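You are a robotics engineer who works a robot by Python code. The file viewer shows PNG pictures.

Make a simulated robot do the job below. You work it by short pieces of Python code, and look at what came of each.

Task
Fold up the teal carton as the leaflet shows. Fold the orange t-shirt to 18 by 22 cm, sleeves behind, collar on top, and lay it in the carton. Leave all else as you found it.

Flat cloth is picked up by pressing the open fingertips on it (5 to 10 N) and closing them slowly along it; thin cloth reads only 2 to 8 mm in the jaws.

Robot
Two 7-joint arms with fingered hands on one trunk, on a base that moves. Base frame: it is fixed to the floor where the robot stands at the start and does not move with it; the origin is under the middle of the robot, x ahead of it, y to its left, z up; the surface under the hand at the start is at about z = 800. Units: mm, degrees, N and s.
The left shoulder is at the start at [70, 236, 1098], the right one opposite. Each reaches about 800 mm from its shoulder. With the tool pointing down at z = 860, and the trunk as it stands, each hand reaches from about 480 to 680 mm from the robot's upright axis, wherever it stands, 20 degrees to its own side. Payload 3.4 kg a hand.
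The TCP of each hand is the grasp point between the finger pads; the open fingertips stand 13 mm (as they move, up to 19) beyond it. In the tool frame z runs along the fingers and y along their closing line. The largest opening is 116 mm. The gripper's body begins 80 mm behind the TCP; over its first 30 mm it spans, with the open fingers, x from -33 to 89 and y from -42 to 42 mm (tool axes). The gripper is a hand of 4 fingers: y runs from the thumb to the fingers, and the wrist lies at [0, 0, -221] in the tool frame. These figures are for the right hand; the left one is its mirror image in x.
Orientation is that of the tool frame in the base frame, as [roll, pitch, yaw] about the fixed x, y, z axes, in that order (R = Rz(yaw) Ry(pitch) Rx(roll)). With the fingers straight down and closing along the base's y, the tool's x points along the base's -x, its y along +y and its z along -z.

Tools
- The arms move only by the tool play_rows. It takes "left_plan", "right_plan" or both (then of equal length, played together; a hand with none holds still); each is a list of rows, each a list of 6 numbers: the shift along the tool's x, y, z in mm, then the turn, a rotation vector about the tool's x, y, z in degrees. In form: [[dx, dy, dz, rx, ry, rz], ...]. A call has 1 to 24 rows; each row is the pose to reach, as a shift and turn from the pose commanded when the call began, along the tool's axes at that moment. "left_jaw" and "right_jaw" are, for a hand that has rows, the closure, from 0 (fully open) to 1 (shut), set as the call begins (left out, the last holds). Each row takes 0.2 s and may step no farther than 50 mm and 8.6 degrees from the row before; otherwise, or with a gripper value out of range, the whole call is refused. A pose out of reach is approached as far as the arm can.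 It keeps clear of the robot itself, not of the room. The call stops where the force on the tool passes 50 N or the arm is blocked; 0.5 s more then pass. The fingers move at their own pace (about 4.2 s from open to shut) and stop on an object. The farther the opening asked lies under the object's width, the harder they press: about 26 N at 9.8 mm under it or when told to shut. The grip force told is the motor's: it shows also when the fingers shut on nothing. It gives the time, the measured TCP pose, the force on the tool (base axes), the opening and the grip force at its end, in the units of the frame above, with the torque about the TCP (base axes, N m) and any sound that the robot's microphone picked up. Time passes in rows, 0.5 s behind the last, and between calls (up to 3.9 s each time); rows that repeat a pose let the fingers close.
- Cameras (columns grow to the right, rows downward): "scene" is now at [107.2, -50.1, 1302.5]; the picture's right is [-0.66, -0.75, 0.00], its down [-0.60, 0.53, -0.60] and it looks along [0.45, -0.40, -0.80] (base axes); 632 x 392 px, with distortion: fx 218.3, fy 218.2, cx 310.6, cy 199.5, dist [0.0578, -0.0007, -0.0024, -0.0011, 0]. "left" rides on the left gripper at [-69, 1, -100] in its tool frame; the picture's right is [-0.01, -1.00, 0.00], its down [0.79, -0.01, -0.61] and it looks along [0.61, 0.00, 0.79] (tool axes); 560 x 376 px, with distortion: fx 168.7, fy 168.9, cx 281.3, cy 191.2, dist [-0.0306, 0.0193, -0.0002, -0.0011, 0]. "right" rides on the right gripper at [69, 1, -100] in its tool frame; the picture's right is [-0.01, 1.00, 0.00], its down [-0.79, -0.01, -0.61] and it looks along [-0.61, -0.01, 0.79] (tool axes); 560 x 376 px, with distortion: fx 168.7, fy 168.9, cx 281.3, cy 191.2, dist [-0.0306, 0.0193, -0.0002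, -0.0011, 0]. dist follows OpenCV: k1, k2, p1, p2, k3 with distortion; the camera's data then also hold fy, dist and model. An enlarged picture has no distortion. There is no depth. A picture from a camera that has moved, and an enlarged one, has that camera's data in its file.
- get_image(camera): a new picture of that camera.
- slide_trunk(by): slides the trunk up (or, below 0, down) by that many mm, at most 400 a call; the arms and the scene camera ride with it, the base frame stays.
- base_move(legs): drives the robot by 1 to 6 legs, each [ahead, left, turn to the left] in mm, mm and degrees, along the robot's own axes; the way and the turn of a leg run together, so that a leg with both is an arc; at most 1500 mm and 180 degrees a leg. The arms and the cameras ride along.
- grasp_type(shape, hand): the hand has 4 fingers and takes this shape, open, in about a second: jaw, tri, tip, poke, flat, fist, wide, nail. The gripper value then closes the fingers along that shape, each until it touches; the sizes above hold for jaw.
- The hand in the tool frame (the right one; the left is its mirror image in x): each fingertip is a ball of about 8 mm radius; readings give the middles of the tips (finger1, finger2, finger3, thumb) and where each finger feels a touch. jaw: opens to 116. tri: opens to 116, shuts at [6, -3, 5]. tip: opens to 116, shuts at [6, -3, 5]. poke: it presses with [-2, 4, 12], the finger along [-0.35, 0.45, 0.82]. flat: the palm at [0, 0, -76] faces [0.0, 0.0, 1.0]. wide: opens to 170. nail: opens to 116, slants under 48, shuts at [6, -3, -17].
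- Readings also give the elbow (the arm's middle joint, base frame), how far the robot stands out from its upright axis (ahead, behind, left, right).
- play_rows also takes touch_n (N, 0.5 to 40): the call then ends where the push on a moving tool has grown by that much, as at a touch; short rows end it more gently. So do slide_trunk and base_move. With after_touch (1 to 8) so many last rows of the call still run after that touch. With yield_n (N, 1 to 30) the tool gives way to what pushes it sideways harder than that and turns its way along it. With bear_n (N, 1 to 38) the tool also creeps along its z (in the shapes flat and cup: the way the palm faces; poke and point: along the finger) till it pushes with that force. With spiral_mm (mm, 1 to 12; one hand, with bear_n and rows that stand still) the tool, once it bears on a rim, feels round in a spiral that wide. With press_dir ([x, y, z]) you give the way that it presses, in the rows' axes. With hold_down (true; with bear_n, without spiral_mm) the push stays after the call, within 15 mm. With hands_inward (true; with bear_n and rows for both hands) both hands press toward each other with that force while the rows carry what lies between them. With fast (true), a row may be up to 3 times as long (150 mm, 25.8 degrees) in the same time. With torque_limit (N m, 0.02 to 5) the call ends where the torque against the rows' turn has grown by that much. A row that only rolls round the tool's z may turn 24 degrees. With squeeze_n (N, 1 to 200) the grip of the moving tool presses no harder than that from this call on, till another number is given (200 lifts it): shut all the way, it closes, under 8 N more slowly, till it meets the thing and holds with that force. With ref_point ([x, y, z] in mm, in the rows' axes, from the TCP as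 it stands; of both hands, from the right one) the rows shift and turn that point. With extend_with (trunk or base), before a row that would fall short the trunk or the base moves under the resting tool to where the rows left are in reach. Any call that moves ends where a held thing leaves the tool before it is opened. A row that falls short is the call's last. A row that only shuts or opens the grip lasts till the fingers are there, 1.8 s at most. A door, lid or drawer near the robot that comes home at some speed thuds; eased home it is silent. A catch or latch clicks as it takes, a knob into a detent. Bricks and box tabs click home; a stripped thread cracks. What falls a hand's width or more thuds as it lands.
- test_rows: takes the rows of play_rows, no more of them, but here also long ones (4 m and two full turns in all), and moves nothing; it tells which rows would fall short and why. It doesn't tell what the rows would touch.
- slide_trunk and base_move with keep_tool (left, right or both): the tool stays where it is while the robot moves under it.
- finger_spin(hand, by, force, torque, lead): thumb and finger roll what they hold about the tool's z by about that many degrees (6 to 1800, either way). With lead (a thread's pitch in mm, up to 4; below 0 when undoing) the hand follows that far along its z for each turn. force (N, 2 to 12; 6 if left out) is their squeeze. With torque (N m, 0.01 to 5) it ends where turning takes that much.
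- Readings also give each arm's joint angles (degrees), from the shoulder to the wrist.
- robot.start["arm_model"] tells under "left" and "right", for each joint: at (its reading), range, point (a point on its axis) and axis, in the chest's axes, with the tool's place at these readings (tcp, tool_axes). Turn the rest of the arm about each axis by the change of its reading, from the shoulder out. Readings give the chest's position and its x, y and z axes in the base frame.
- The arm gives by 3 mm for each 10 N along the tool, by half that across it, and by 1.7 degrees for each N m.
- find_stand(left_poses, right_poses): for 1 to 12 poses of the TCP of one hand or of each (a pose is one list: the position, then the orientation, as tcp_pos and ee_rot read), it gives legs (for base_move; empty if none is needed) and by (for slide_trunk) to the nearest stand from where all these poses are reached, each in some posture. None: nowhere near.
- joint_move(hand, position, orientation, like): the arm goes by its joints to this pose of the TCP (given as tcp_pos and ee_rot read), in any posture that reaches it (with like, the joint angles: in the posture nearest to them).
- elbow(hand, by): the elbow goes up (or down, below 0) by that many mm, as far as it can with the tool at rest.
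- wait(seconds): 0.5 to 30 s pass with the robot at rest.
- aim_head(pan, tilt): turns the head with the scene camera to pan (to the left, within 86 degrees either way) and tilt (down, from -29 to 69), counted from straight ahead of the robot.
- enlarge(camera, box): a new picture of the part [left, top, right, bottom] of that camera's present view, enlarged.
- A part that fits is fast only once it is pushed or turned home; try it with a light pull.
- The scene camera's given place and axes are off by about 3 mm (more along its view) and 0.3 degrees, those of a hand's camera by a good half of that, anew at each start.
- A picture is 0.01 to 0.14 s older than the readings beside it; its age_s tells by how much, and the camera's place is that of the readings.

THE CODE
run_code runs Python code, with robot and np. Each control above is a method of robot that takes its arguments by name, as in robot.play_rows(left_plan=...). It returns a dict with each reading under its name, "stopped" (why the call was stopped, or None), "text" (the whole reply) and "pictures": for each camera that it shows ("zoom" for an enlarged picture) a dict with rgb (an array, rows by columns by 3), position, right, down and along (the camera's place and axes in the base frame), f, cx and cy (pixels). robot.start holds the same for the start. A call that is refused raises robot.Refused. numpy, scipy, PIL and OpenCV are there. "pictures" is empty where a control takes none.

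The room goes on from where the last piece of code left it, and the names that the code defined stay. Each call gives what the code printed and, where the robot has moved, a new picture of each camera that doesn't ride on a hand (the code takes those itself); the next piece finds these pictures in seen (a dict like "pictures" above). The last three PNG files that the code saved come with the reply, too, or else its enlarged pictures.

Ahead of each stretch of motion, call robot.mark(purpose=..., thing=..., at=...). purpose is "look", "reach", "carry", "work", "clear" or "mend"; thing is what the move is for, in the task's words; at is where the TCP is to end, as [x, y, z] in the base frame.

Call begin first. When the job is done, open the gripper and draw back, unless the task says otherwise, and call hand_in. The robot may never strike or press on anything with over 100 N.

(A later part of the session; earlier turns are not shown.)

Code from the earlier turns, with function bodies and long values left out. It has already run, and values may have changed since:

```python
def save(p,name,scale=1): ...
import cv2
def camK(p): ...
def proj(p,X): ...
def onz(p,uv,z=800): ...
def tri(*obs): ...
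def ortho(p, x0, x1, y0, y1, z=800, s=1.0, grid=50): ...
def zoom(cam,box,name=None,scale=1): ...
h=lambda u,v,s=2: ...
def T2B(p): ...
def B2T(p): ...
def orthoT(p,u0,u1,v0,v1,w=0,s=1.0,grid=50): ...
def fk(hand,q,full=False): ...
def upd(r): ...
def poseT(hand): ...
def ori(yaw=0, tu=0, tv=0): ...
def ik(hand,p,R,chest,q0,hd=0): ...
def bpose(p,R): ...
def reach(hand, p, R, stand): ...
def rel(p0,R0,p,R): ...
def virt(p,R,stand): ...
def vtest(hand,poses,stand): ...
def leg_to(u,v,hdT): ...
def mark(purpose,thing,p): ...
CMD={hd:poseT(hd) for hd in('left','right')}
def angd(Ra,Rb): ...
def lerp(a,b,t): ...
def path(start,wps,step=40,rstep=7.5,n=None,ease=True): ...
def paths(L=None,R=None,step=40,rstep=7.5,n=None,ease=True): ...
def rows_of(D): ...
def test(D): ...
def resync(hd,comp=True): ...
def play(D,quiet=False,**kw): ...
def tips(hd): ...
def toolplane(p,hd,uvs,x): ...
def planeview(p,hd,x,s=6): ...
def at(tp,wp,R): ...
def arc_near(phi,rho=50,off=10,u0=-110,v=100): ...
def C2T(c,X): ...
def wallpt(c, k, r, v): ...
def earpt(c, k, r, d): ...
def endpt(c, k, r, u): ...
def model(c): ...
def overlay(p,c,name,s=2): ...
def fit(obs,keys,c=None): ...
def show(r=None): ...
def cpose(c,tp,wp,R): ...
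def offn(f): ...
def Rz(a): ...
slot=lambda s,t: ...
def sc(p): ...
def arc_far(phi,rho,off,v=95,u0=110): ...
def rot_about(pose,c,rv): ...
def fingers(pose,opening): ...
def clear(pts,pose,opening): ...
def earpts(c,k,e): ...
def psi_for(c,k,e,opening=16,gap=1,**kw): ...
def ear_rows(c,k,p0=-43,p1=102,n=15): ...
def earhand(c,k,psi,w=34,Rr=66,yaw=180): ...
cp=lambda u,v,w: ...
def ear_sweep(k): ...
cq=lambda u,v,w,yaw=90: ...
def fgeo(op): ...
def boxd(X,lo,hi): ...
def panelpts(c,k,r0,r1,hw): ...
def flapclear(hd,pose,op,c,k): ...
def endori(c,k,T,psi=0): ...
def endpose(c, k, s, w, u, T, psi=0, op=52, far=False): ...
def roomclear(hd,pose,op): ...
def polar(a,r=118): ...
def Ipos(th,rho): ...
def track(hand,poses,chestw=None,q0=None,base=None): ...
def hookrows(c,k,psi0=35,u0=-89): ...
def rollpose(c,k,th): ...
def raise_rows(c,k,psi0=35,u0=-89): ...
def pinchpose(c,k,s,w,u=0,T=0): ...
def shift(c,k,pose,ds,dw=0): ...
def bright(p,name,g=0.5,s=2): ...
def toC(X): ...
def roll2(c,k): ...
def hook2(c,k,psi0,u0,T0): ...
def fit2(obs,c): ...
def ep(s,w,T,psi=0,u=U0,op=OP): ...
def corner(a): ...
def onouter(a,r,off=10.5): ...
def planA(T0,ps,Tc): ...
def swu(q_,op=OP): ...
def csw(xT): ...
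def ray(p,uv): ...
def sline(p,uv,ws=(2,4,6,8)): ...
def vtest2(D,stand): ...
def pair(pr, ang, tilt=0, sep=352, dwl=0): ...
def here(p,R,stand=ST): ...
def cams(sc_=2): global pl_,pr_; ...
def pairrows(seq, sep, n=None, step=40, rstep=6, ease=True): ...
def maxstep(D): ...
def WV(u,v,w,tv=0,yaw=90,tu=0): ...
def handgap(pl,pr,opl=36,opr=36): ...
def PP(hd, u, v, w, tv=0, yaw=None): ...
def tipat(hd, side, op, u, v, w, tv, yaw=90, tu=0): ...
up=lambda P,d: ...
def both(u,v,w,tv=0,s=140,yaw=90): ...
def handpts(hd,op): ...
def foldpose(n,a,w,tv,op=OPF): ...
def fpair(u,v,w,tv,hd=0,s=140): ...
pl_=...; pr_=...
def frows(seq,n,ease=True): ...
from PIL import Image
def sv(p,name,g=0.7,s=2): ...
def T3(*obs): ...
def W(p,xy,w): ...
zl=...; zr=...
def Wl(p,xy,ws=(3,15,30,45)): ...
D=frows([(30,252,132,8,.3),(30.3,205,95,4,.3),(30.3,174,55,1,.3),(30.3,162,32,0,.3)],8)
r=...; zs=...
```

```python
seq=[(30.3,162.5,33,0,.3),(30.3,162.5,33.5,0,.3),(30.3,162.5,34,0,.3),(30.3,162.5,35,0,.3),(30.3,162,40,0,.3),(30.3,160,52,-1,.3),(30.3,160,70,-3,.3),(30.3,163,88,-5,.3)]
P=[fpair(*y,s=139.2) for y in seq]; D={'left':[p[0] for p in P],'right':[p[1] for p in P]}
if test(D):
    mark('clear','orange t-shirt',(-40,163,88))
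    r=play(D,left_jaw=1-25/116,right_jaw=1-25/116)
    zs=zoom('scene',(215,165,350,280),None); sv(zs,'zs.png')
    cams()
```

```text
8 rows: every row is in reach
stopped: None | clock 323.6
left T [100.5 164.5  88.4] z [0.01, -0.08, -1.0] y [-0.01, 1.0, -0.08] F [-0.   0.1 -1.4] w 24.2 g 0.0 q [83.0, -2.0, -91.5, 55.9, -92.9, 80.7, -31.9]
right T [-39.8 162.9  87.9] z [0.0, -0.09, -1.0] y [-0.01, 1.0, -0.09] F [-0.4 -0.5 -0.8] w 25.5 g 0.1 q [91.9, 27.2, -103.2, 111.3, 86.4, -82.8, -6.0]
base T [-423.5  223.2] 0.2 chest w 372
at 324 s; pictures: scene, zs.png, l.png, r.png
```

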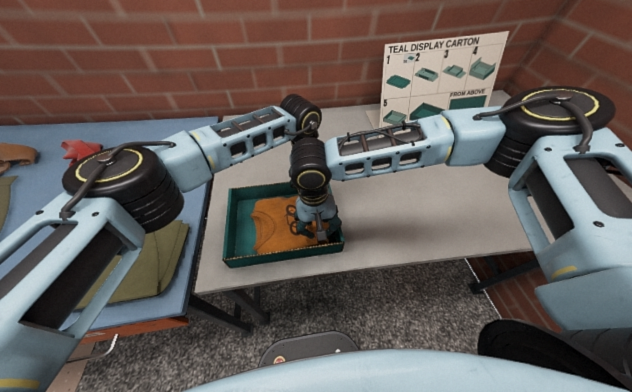

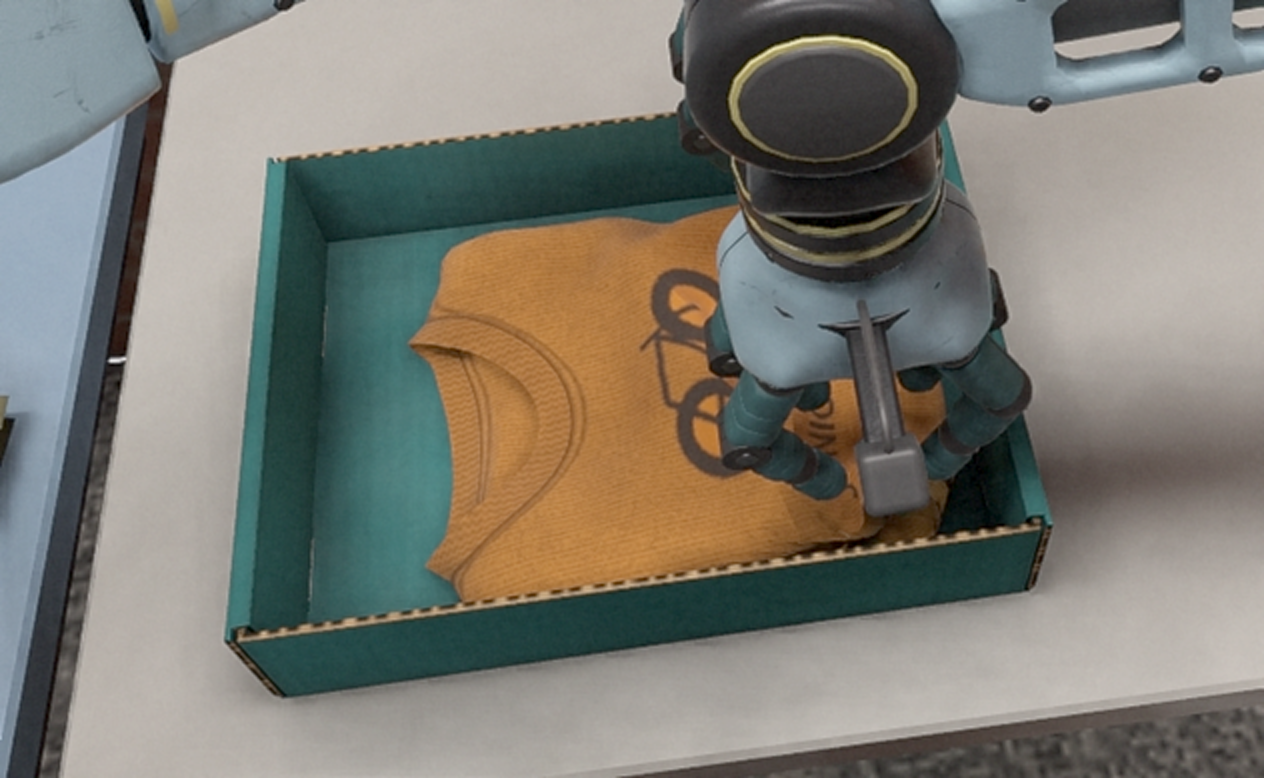

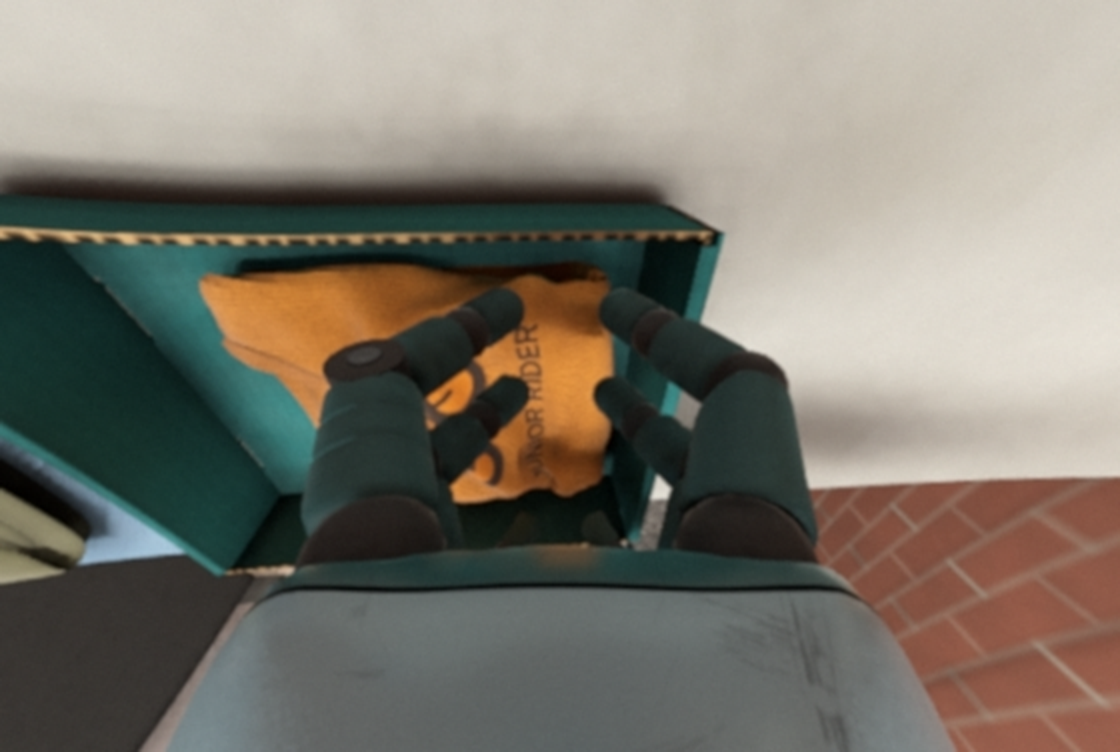

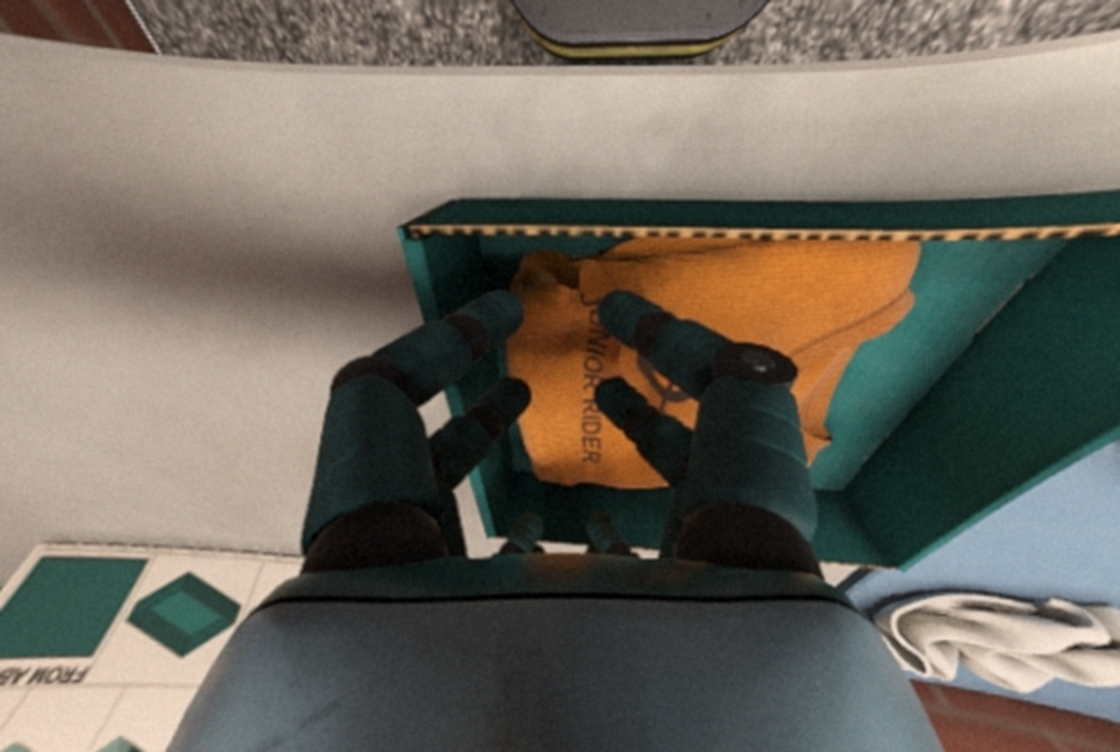

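```python
zl=zoom('left',(90,110,340,270),None); zr=zoom('right',(230,100,480,265),None)
sv(zl,'zl.png'); sv(zr,'zr.png')
a=orthoT(pl_,-100,160,90,410,w=20,s=2.2,grid=20); b=orthoT(pr_,-100,160,90,410,w=20,s=2.2,grid=20)
Image.fromarray(np.hstack([a,b])).save('o.png')
```

```text
at 324 s; pictures: zl.png, zr.png, o.png
```

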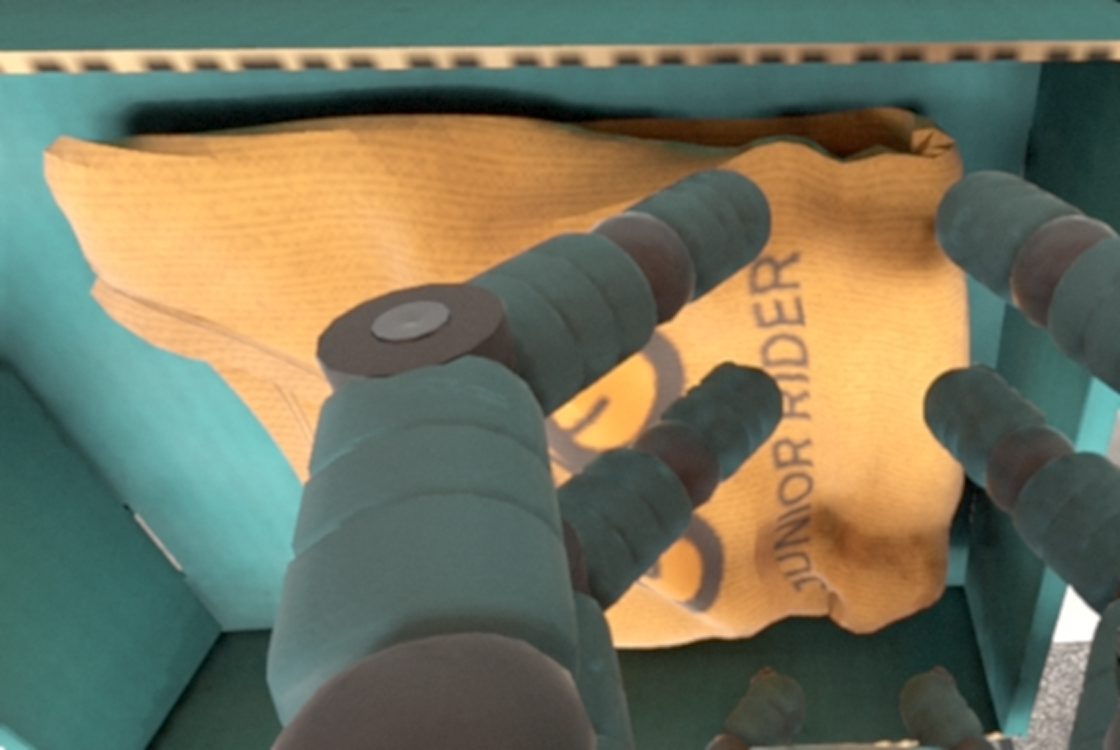

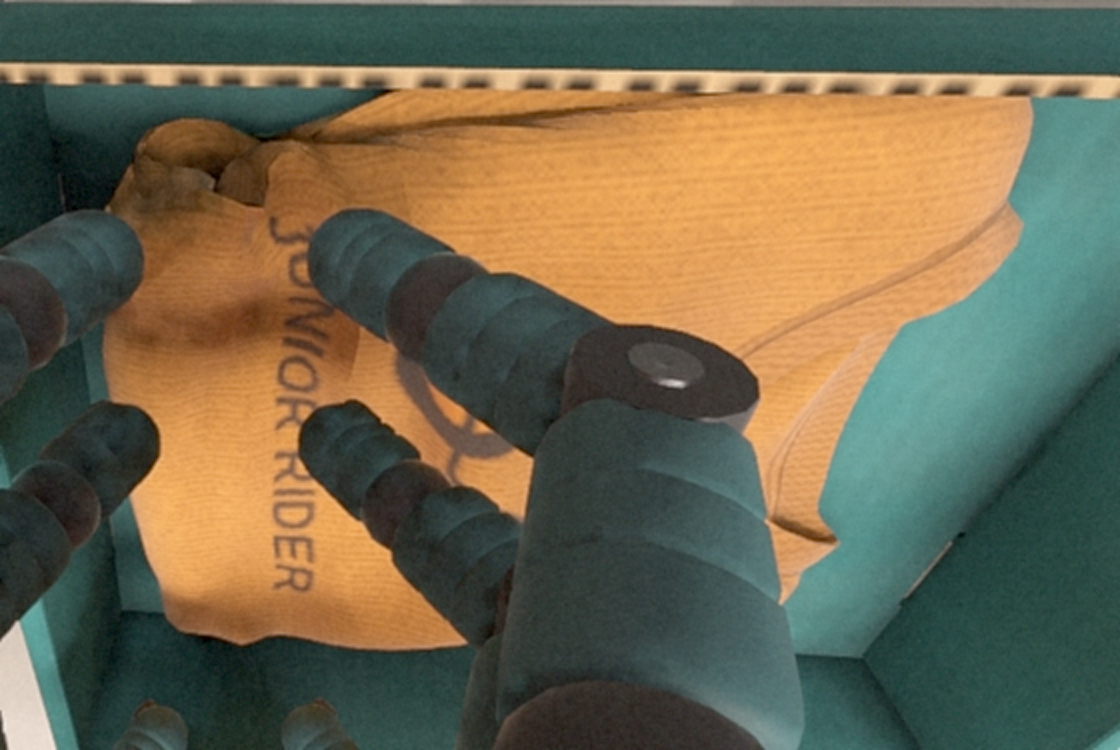

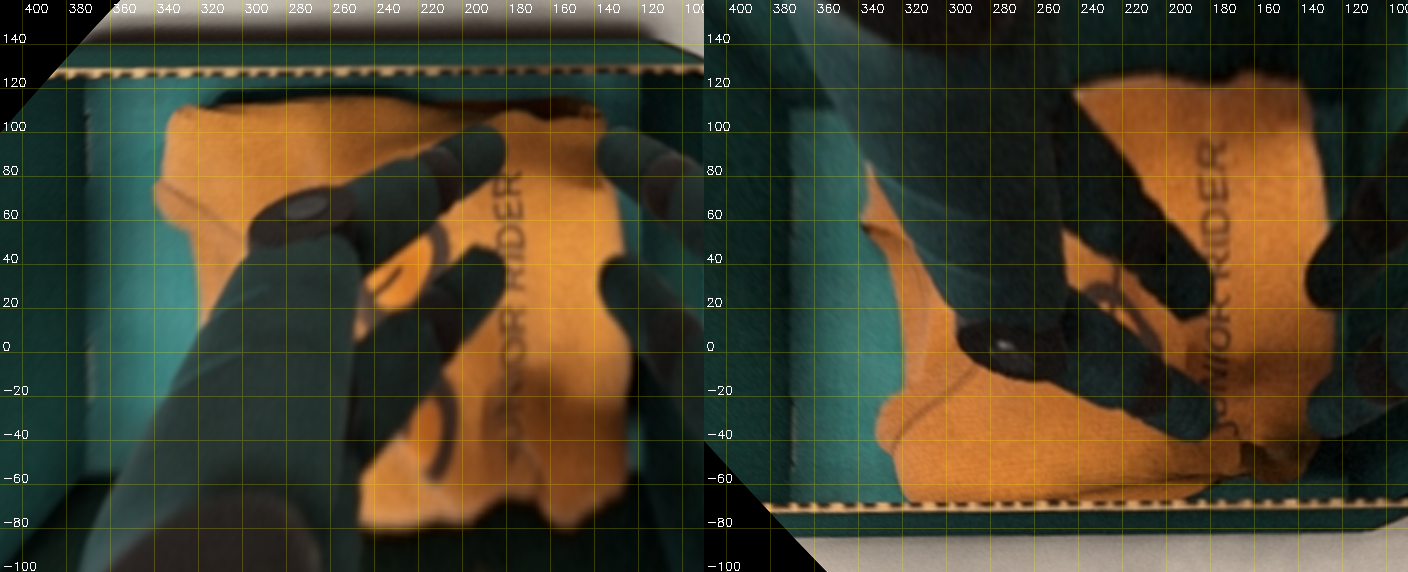

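```python
print('R end',T3((zl,(798,256)),(zr,(310,590))))
print('J',T3((zl,(797,585)),(zr,(272,222))))
print('O of JUNIOR',T3((zl,(795,487)),(zr,(296,385))))
print('far top edge bump',T3((zl,(785,140)),(zr,(243,645))))
print('far fold corner',T3((zl,(955,150)),(zr,(168,622))))
print('near fold corner',T3((zl,(860,632)),(zr,(190,120))), T3((zl,(940,598)),(zr,(135,165))))
print('far collar tip',T3((zs,(409,344)),(zr,(836,542))),T3((zs,(409,344)),(zl,(92,292))))
print('near collar tip',T3((zs,(426,567)),(zr,(1020,240))))
print('far shoulder',T3((zs,(448,252)),(zl,(48,150))))
print('far edge mid',T3((zs,(610,218)),(zl,(440,115))))
print('handlebar',T3((zs,(641,350)),(zr,(450,487))))
print('near edge top',T3((zs,(870,537)),(zr,(275,142))), T3((zs,(870,537)),(zl,(790,615))))
```

```text
R end (array([ 85., 179.,  29.]), [6.1, 6.1])
J (array([-39., 173.,  27.]), [4.2, 4.2])
O of JUNIOR (array([  6., 176.,  26.]), [0.1, 0.1])
far top edge bump (array([113., 170.,  31.]), [5.5, 5.5])
far fold corner (array([109., 137.,  27.]), [0.0, 0.0])
near fold corner (array([-63., 153.,  31.]), [2.2, 2.2]) (array([-51., 133.,  26.]), [5.4, 5.4])
far collar tip (array([ 67., 348.,  11.]), [0.6, 0.6]) (array([ 69., 349.,   9.]), [1.0, 1.0])
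near collar tip (array([-38., 339.,  13.]), [2.5, 2.5])
far shoulder (array([109., 329.,  20.]), [0.2, 0.2])
far edge mid (array([117., 252.,  20.]), [3.3, 3.3])
handlebar (array([ 81., 243., -28.]), [7.3, 7.3])
near edge top (array([-65., 166.,  45.]), [3.7, 3.7]) (array([-58., 171.,  26.]), [9.5, 9.5])
at 324 s; pictures: none, as the robot has not moved
```

```python
resync('left'); resync('right')
pl0,Rl0=CMD['left']; pr0,Rr0=CMD['right']
n=16
t=np.arange(1,n+1)/n; s=t-0.6*np.sin(2*np.pi*t)/(2*np.pi)
def bez(a,b,c,s): return (1-s)**2*a+2*s*(1-s)*b+s*s*c
from scipy.spatial.transform import Rotation as Ro, Slerp
def sl(Ra,Rb,s): return Slerp([0,1],Ro.from_matrix([Ra,Rb]))(s).as_matrix()
L=[(bez(pl0,np.array([105,200,225.]),np.array([70,470,235.]),x),sl(Rl0,ori(90,0,0),x)) for x in s]
R_=[(bez(pr0,np.array([-50,150,215.]),np.array([-30,-30,220.]),x),sl(Rr0,ori(90,0,0),x)) for x in s]
D={'left':L,'right':R_}
if test(D):
    mark('clear','orange t-shirt',(-30,-30,220))
    r=play(D,left_jaw=0,right_jaw=0)
    zs=zoom('scene',(210,165,355,280),None); sv(zs,'zs.png',0.8)
    cams()
```

```text
16 rows: every row is in reach
stopped: None | clock 327.4
left T [ 69.9 470.  235. ] z [-0.0, 0.0, -1.0] y [-0.0, 1.0, 0.0] F [ 0.6 -0.4 -0.3] w 116.0 g 0.1 q [95.8, 50.9, -82.7, 94.5, -85.4, 101.3, -45.8]
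right T [-29.5 -29.6 218.8] z [-0.0, -0.0, -1.0] y [-0.0, 1.0, 0.0] F [-0.6 -0.7 -0.1] w 115.5 g 0.0 q [104.0, 68.7, -92.1, 121.4, 100.1, -96.7, -36.8]
base T [-423.5  223.2] 0.2 chest w 372
at 327 s; pictures: scene, zs.png, l.png, r.png
```

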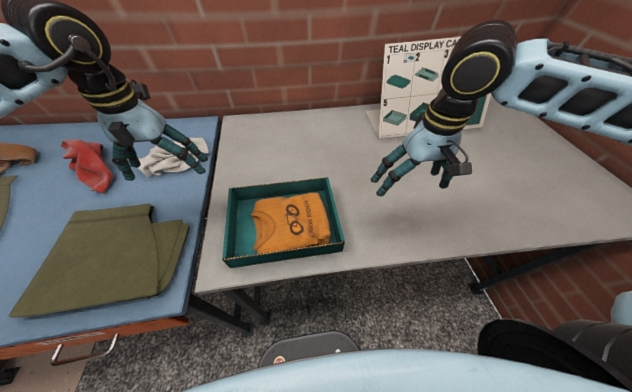

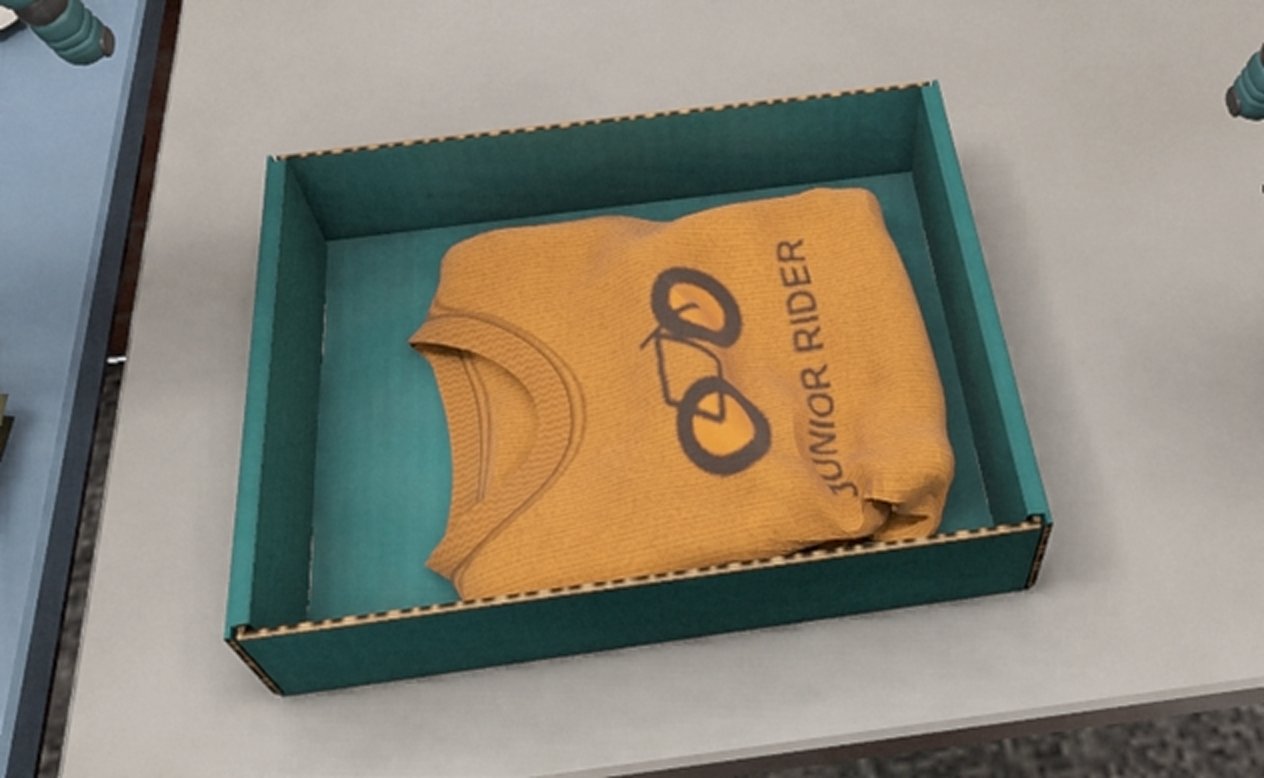

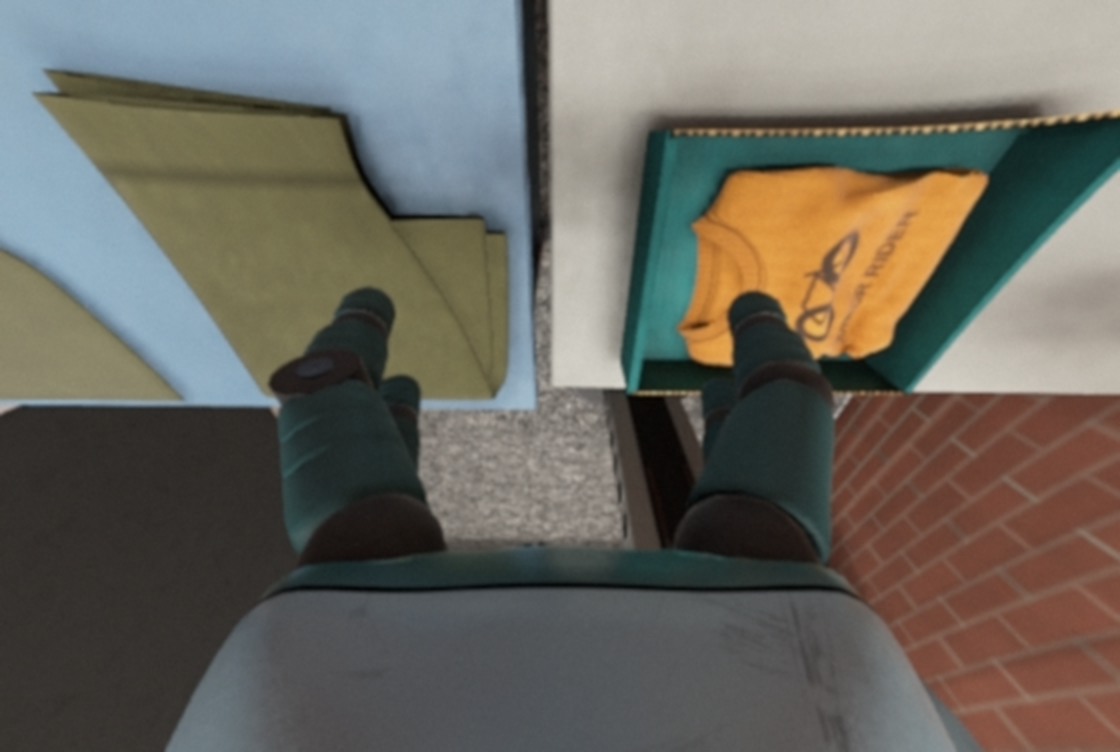

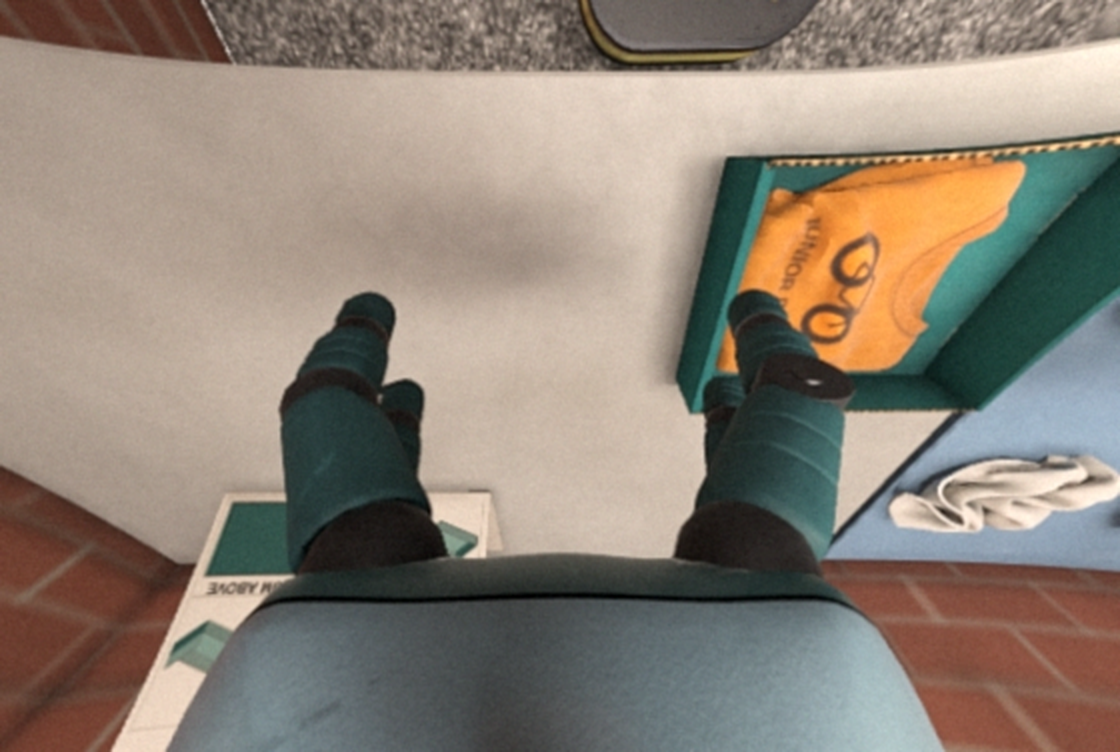

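```python
zl=zoom('left',(310,55,520,205),None); zr=zoom('right',(345,60,545,205),None)
sv(zl,'zl.png',0.9); sv(zr,'zr.png',0.9)
ims=[orthoT(p,-100,160,90,410,w=15,s=1.6,grid=20) for p in (zs,zl,zr)]
Image.fromarray(np.hstack(ims)).save('o.png')
# visual hull of the orange cloth
def om(p):
    hsv=cv2.cvtColor(p['rgb'],cv2.COLOR_RGB2HSV); return (hsv[...,0]>4)&(hsv[...,0]<24)&(hsv[...,1]>90)
def tealm(p):
    hsv=cv2.cvtColor(p['rgb'],cv2.COLOR_RGB2HSV); return (hsv[...,0]>70)&(hsv[...,0]<100)&(hsv[...,1]>60)
for w in (6,12,18,24,30):
    U,V=np.meshgrid(np.arange(-78,139.),np.arange(110,392.),indexing='ij'); X=np.stack([U,V,np.full_like(U,w)],-1)
    cnt=np.zeros(U.shape,int)
    for p in (zs,zl,zr):
        uv=proj(p,T2B(X)).astype(np.float32); cnt+=cv2.remap(om(p).astype(np.uint8),uv[...,0],uv[...,1],cv2.INTER_NEAREST)
    m=cv2.morphologyEx((cnt>=2).astype(np.uint8),cv2.MORPH_OPEN,np.ones((5,5)))
    pts=np.stack([U[m>0],V[m>0]],1).astype(np.float32); print(w,pts.min(0),pts.max(0),np.round(cv2.minAreaRect(pts)[1]),round(cv2.minAreaRect(pts)[2],1))
```

```text
6 [-78. 117.] [127. 351.] [206. 231.] 3.6
12 [-78. 118.] [123. 346.] [201. 225.] 3.2
18 [-78. 120.] [119. 345.] [197. 221.] 5.4
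24 [-73. 122.] [116. 343.] [189. 217.] 4.8
30 [-69. 124.] [114. 342.] [181. 215.] 1.7
at 327 s; pictures: zl.png, zr.png, o.png
```

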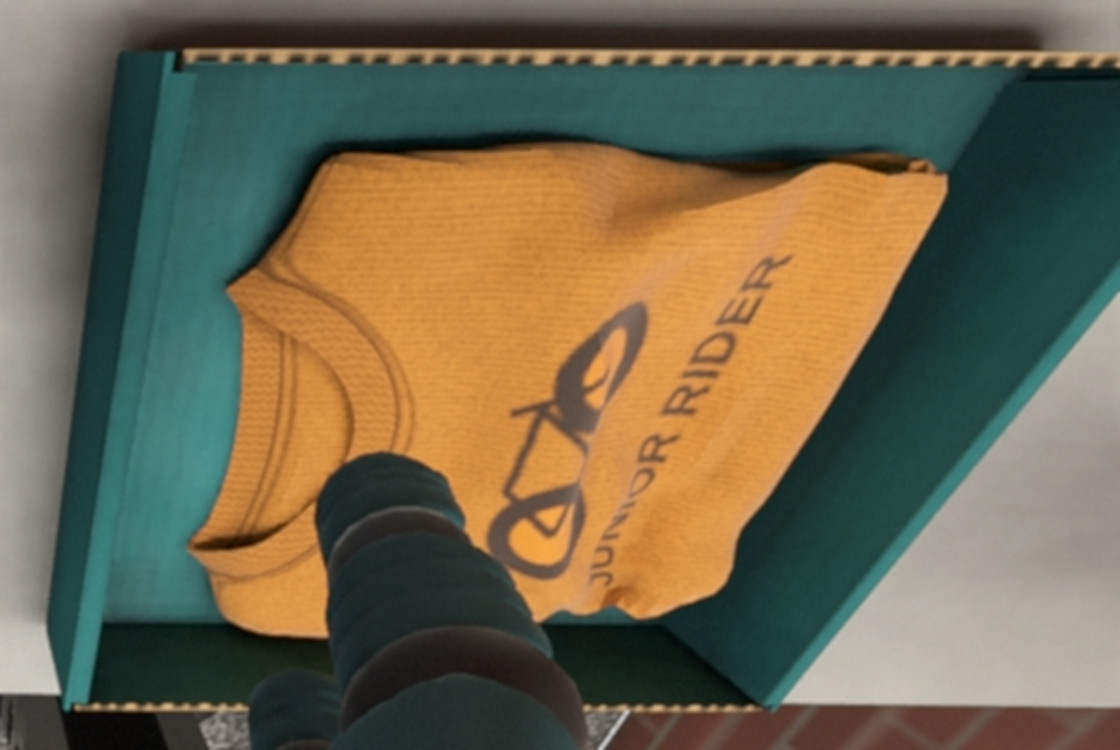

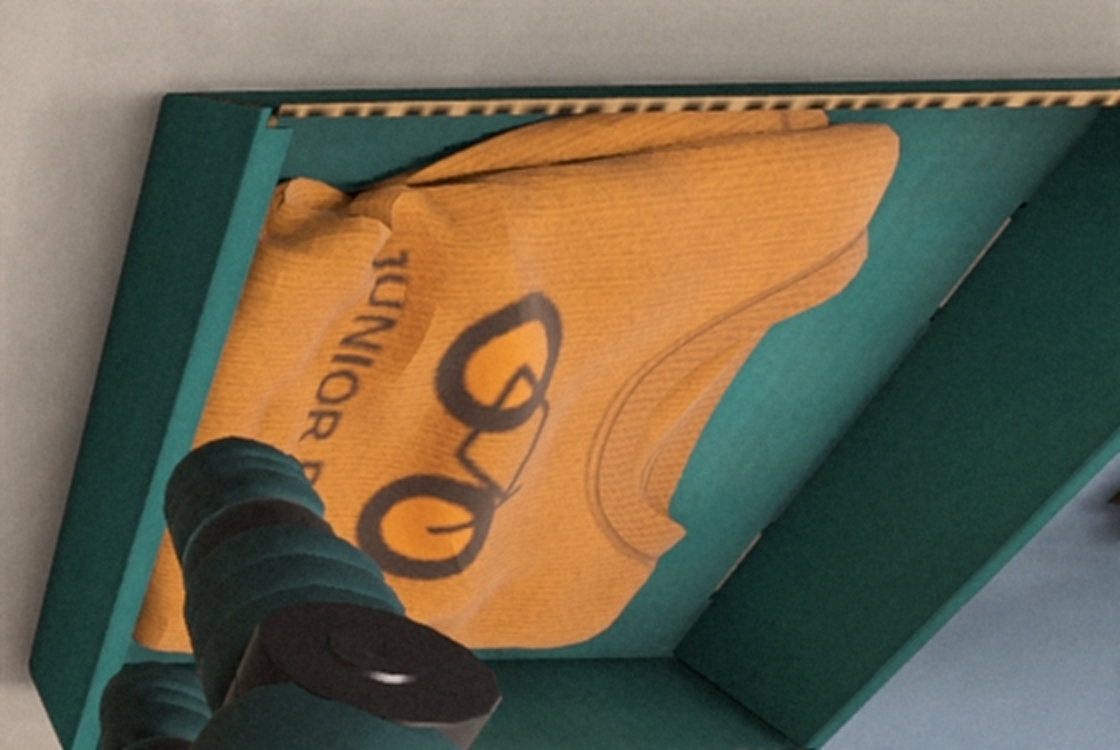

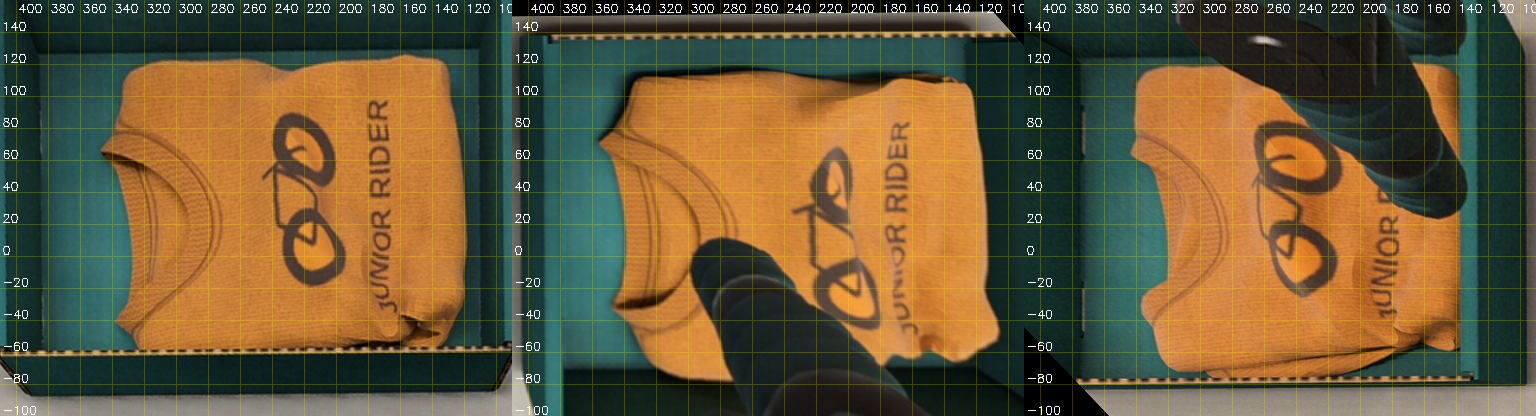

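```python
print('J',T3((zs,(838,490)),(zl,(597,580)),(zr,(400,256))))
print('R',T3((zs,(802,243)),(zl,(790,258))))
print('near hub',T3((zs,(721,416)),(zl,(545,528)),(zr,(503,407))))
print('far hub',T3((zs,(684,308)),(zl,(590,383)),(zr,(430,530))))
print('pucker',T3((zs,(866,497)),(zr,(388,230))))
print('pucker2',T3((zs,(868,535)),(zr,(400,190))))
print('near shoulder',T3((zl,(250,630)),(zr,(888,128))))
print('far shoulder',T3((zl,(335,154)),(zs,(452,248)),(zr,(590,640))))
print('far fold corner',T3((zl,(945,175)),(zs,(868,191)),(zr,(140,645))))
print('far top bump',T3((zl,(822,165)),(zs,(818,188))))
print('far mid',T3((zl,(575,143)),(zs,(615,216))))
print('wall far inner',[tuple(W(zl,xy,62)[:2]) for xy in [(200,64),(600,66),(1000,69)]])
print('wall near inner',[tuple(W(zr,xy,62)[:2]) for xy in [(300,117),(700,111),(1100,106)]])
print('near wall foot from left cam',[tuple(W(zl,xy,2)[:2]) for xy in [(110,622),(200,622),(600,625)]])
print('hem edge',[tuple(W(zr,xy,10)[:2]) for xy in [(420,168),(480,142),(540,120),(700,112),(820,112)]])
print('top near edge',[tuple(W(zr,xy,22)[:2]) for xy in [(420,185),(520,172),(620,157),(750,135),(880,125)]])
print('far edge',[tuple(W(zl,xy,20)[:2]) for xy in [(335,154),(440,148),(560,142),(640,152),(720,163),(820,165),(880,155),(930,163)]])
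z1=zoom('right',(410,70,510,105),None); sv(z1,'zr.png',0.9)
```

```text
J (array([-39., 174.,  29.]), [2.8, 1.8, 1.8])
R (array([ 86., 170.,  25.]), [1.7, 1.7])
near hub (array([ -4., 218.,  44.]), [4.3, 5.3, 6.4])
far hub (array([ 49., 225.,  37.]), [2.1, 4.0, 2.4])
pucker (array([-48., 161.,  40.]), [0.0, 0.0])
pucker2 (array([-60., 163.,  34.]), [2.0, 2.0])
near shoulder (array([-71., 311.,  19.]), [0.2, 0.2])
far shoulder (array([112., 330.,  18.]), [1.6, 2.4, 1.5])
far fold corner (array([110., 137.,  26.]), [1.7, 2.5, 0.9])
far top bump (array([115., 162.,  17.]), [8.5, 8.5])
far mid (array([117., 254.,  19.]), [2.2, 2.2])
wall far inner [(np.float64(135.0), np.float64(393.0)), (np.float64(136.0), np.float64(287.0)), (np.float64(137.0), np.float64(181.0))]
wall near inner [(np.float64(-78.0), np.float64(113.0)), (np.float64(-79.0), np.float64(213.0)), (np.float64(-79.0), np.float64(312.0))]
near wall foot from left cam [(np.float64(-79.0), np.float64(370.0)), (np.float64(-79.0), np.float64(327.0)), (np.float64(-78.0), np.float64(136.0))]
hem edge [(np.float64(-61.0), np.float64(184.0)), (np.float64(-67.0), np.float64(199.0)), (np.float64(-73.0), np.float64(214.0)), (np.float64(-75.0), np.float64(261.0)), (np.float64(-75.0), np.float64(298.0))]
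top near edge [(np.float64(-57.0), np.float64(178.0)), (np.float64(-61.0), np.float64(206.0)), (np.float64(-64.0), np.float64(234.0)), (np.float64(-70.0), np.float64(269.0)), (np.float64(-72.0), np.float64(305.0))]
far edge [(np.float64(112.0), np.float64(332.0)), (np.float64(114.0), np.float64(299.0)), (np.float64(116.0), np.float64(262.0)), (np.float64(114.0), np.float64(235.0)), (np.float64(111.0), np.float64(207.0)), (np.float64(111.0), np.float64(175.0)), (np.float64(114.0), np.float64(157.0)), (np.float64(112.0), np.float64(140.0))]
at 327 s; pictures: zr.png
```

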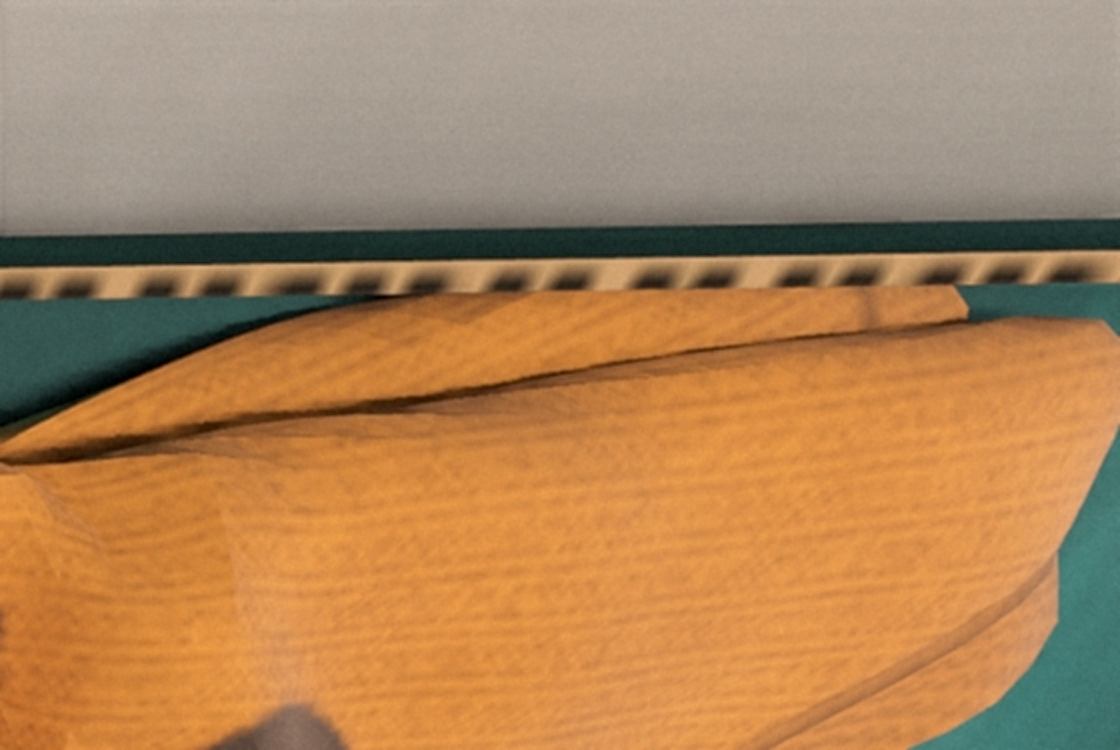

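```python
for j in robot.start['arm_model']['left']['joints'] if 'joints' in robot.start['arm_model']['left'] else []: print(j['range'])
for yaw in (0,180):
    R=ori(yaw,-7,0); print(yaw,R.round(2))
```

```text
0 [[ 0.   1.  -0.1]
 [ 1.   0.   0. ]
 [ 0.  -0.1 -1. ]]
180 [[-0.  -1.  -0.1]
 [-1.   0.   0. ]
 [ 0.   0.1 -1. ]]
at 327 s; pictures: none, as the robot has not moved
```

```python
resync('left')
def far(u,v,w,tu,yaw): 
    side=1 if yaw==0 else -1
    return at((0,side*66,5),(u,v,w),ori(yaw,tu,0))
for yaw in (0,180):
    wp=[(np.array([66,300,185.]),ori(90+(yaw-90)*0.75,-4,0)),far(123,236,80,-7,yaw),far(123,236,15,-7,yaw),far(109,236,14,-12,yaw)]
    D=paths(L=wp); print(yaw,[p.round(0) for p,R in wp]); test(D)
am=robot.start['arm_model']['left']; print([ (j['range']) for j in (am['joints'] if isinstance(am,dict) and 'joints' in am else [])], am.keys() if isinstance(am,dict) else '')
```

```text
0 [array([ 66., 300., 185.]), array([ 58., 236.,  93.]), array([ 58., 236.,  28.]), array([ 45., 236.,  33.])]
17 rows: every row is in reach
180 [array([ 66., 300., 185.]), array([ 58., 236.,  93.]), array([ 58., 236.,  28.]), array([ 45., 236.,  33.])]
17 rows: every row is in reach
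[] dict_keys(['at', 'range', 'point', 'axis', 'slides', 'tcp', 'tool_axes'])
at 327 s; pictures: scene
```

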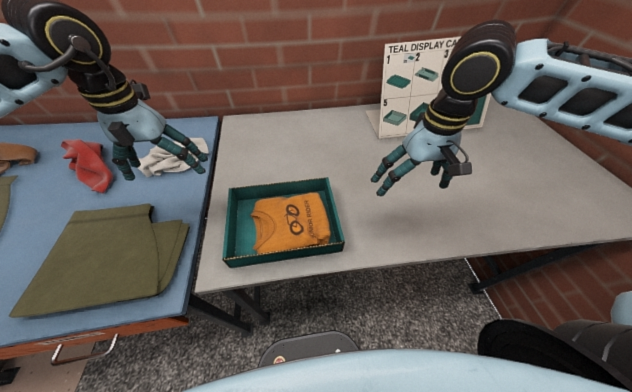

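```python
print(am['range'])
yaw=0
p0,R0=CMD['left']; p1,R1=far(122.5,236,76,-7,yaw)
n=14; t=np.arange(1,n+1)/n; s=t-0.3*np.sin(2*np.pi*t)/(2*np.pi)
L=[(bez(p0,np.array([58,245,215.]),p1,x),sl(R0,R1,min(1,x*1.0))) for x in s]
D={'left':L}
if test(D):
    mark('reach','orange t-shirt',far(122.5,236,15,-7,yaw)[0])
    r=play(D)
    pl_=robot.get_image(camera='left')['pictures']['left']; save(pl_,'l.png',2)
    zr=zoom('right',(345,60,545,230),None); sv(zr,'zr.png',0.9)
    print([l for l in r['text'].split('\n') if 'left_fingertips' in l])
```

```text
[[-66.0, 170.0], [-23.0, 147.0], [-147.0, 147.0], [2.0, 144.0], [-164.0, 164.0], [-115.0, 115.0], [-172.0, 172.0]]
14 rows: every row is in reach
stopped: None | clock 330.7
left T [ 57.2 236.1  88.4] z [-0.12, 0.0, -0.99] y [0.99, -0.0, -0.12] F [-0.3  0.1  0.3] w 116.0 g 0.0 q [82.1, 11.4, -90.4, 72.9, -90.9, 89.2, -118.7]
right T [-29.6 -30.  218.8] z [-0.0, -0.0, -1.0] y [-0.0, 1.0, -0.0] F [-0.8 -0.6  0.3] w 115.5 g 0.1 q [103.9, 68.7, -92.2, 121.5, 100.0, -96.6, -36.7]
base T [-423.5  223.2] 0.2 chest w 372
['left_fingertips: [[-20.2, 66.2, 5.1], [18.6, 66.0, 4.9], [19.2, -66.1, 5.0], [-17.7, -66.9, 5.1]]']
at 331 s; pictures: scene, l.png, zr.png
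```

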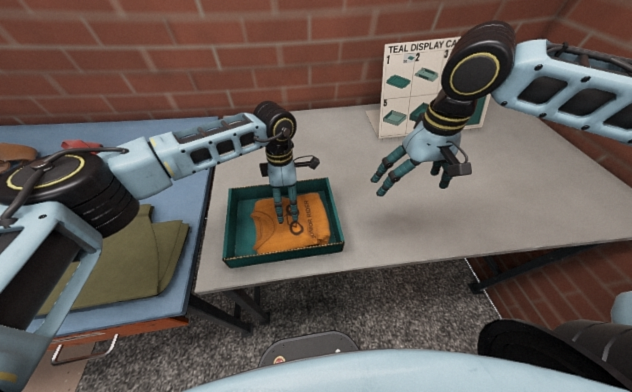

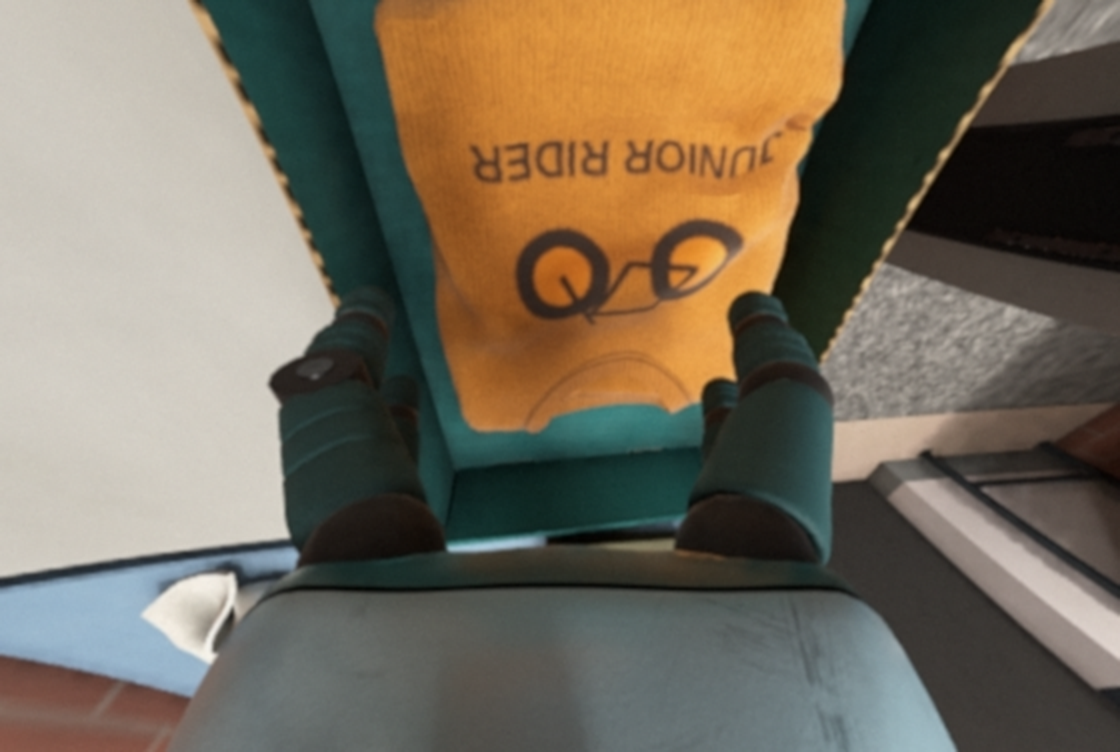

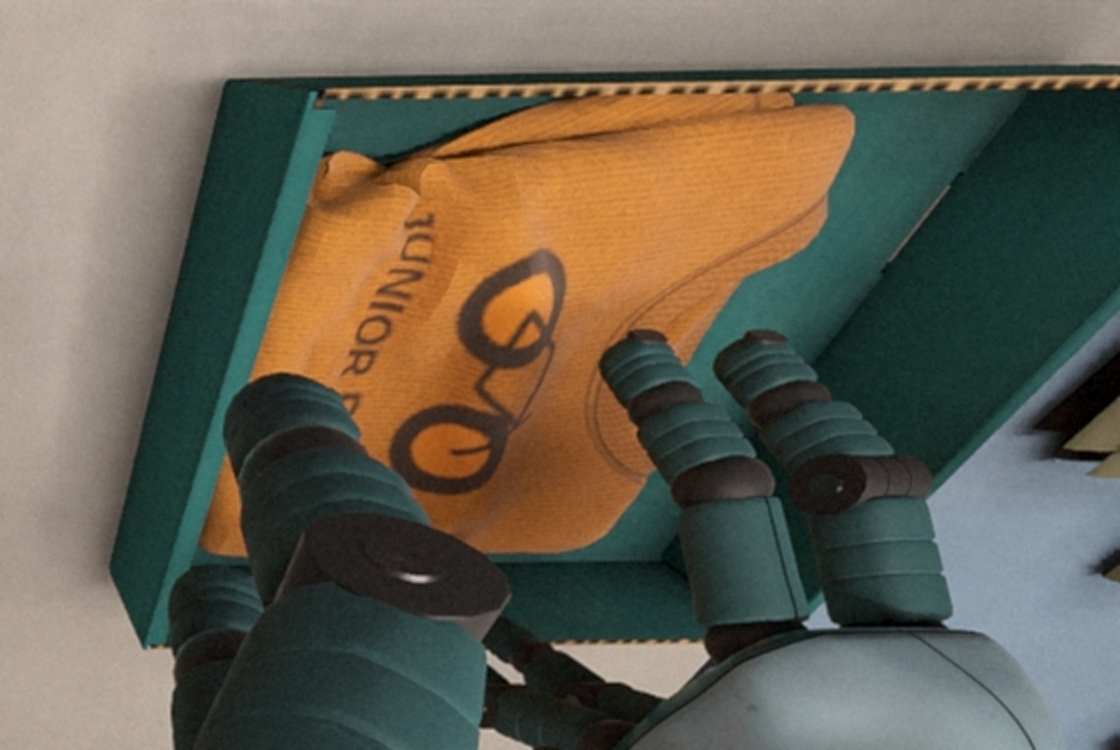

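```python
print('wall top',[tuple(W(pl_,xy,62)[:2]) for xy in [(250,100),(303,215),(338,298)]])
print('wall foot',[tuple(W(pl_,xy,2)[:2]) for xy in [(345,110),(385,240),(450,465)]])
print('edge',[tuple(W(pl_,xy,18)[:2]) for xy in [(375,15),(398,120),(425,210),(436,280),(440,330),(465,420)]])
zs0=zs
print('near hub',T3((zs0,(721,416)),(pl_,(697,268))))
print('far hub',T3((zs0,(684,308)),(pl_,(562,277))))
print('near wheel left',T3((zs0,(722,472)),(pl_,(742,240))))
print('handlebar',T3((zs0,(641,350)),(pl_,(595,323))))
print('J',T3((zs0,(838,490)),(pl_,(778,165))))
```

```text
wall top [(np.float64(138.0), np.float64(164.0)), (np.float64(138.0), np.float64(191.0)), (np.float64(138.0), np.float64(219.0))]
wall foot [(np.float64(137.0), np.float64(163.0)), (np.float64(137.0), np.float64(214.0)), (np.float64(138.0), np.float64(389.0))]
edge [(np.float64(113.0), np.float64(140.0)), (np.float64(113.0), np.float64(166.0)), (np.float64(110.0), np.float64(198.0)), (np.float64(112.0), np.float64(230.0)), (np.float64(116.0), np.float64(258.0)), (np.float64(114.0), np.float64(326.0))]
near hub (array([ -8., 216.,  47.]), [1.6, 1.6])
far hub (array([ 52., 224.,  37.]), [0.7, 0.7])
near wheel left (array([-30., 212.,  39.]), [4.2, 4.2])
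handlebar (array([ 34., 246.,  38.]), [1.6, 1.6])
J (array([-40., 175.,  34.]), [4.1, 4.1])
at 331 s; pictures: none, as the robot has not moved
```

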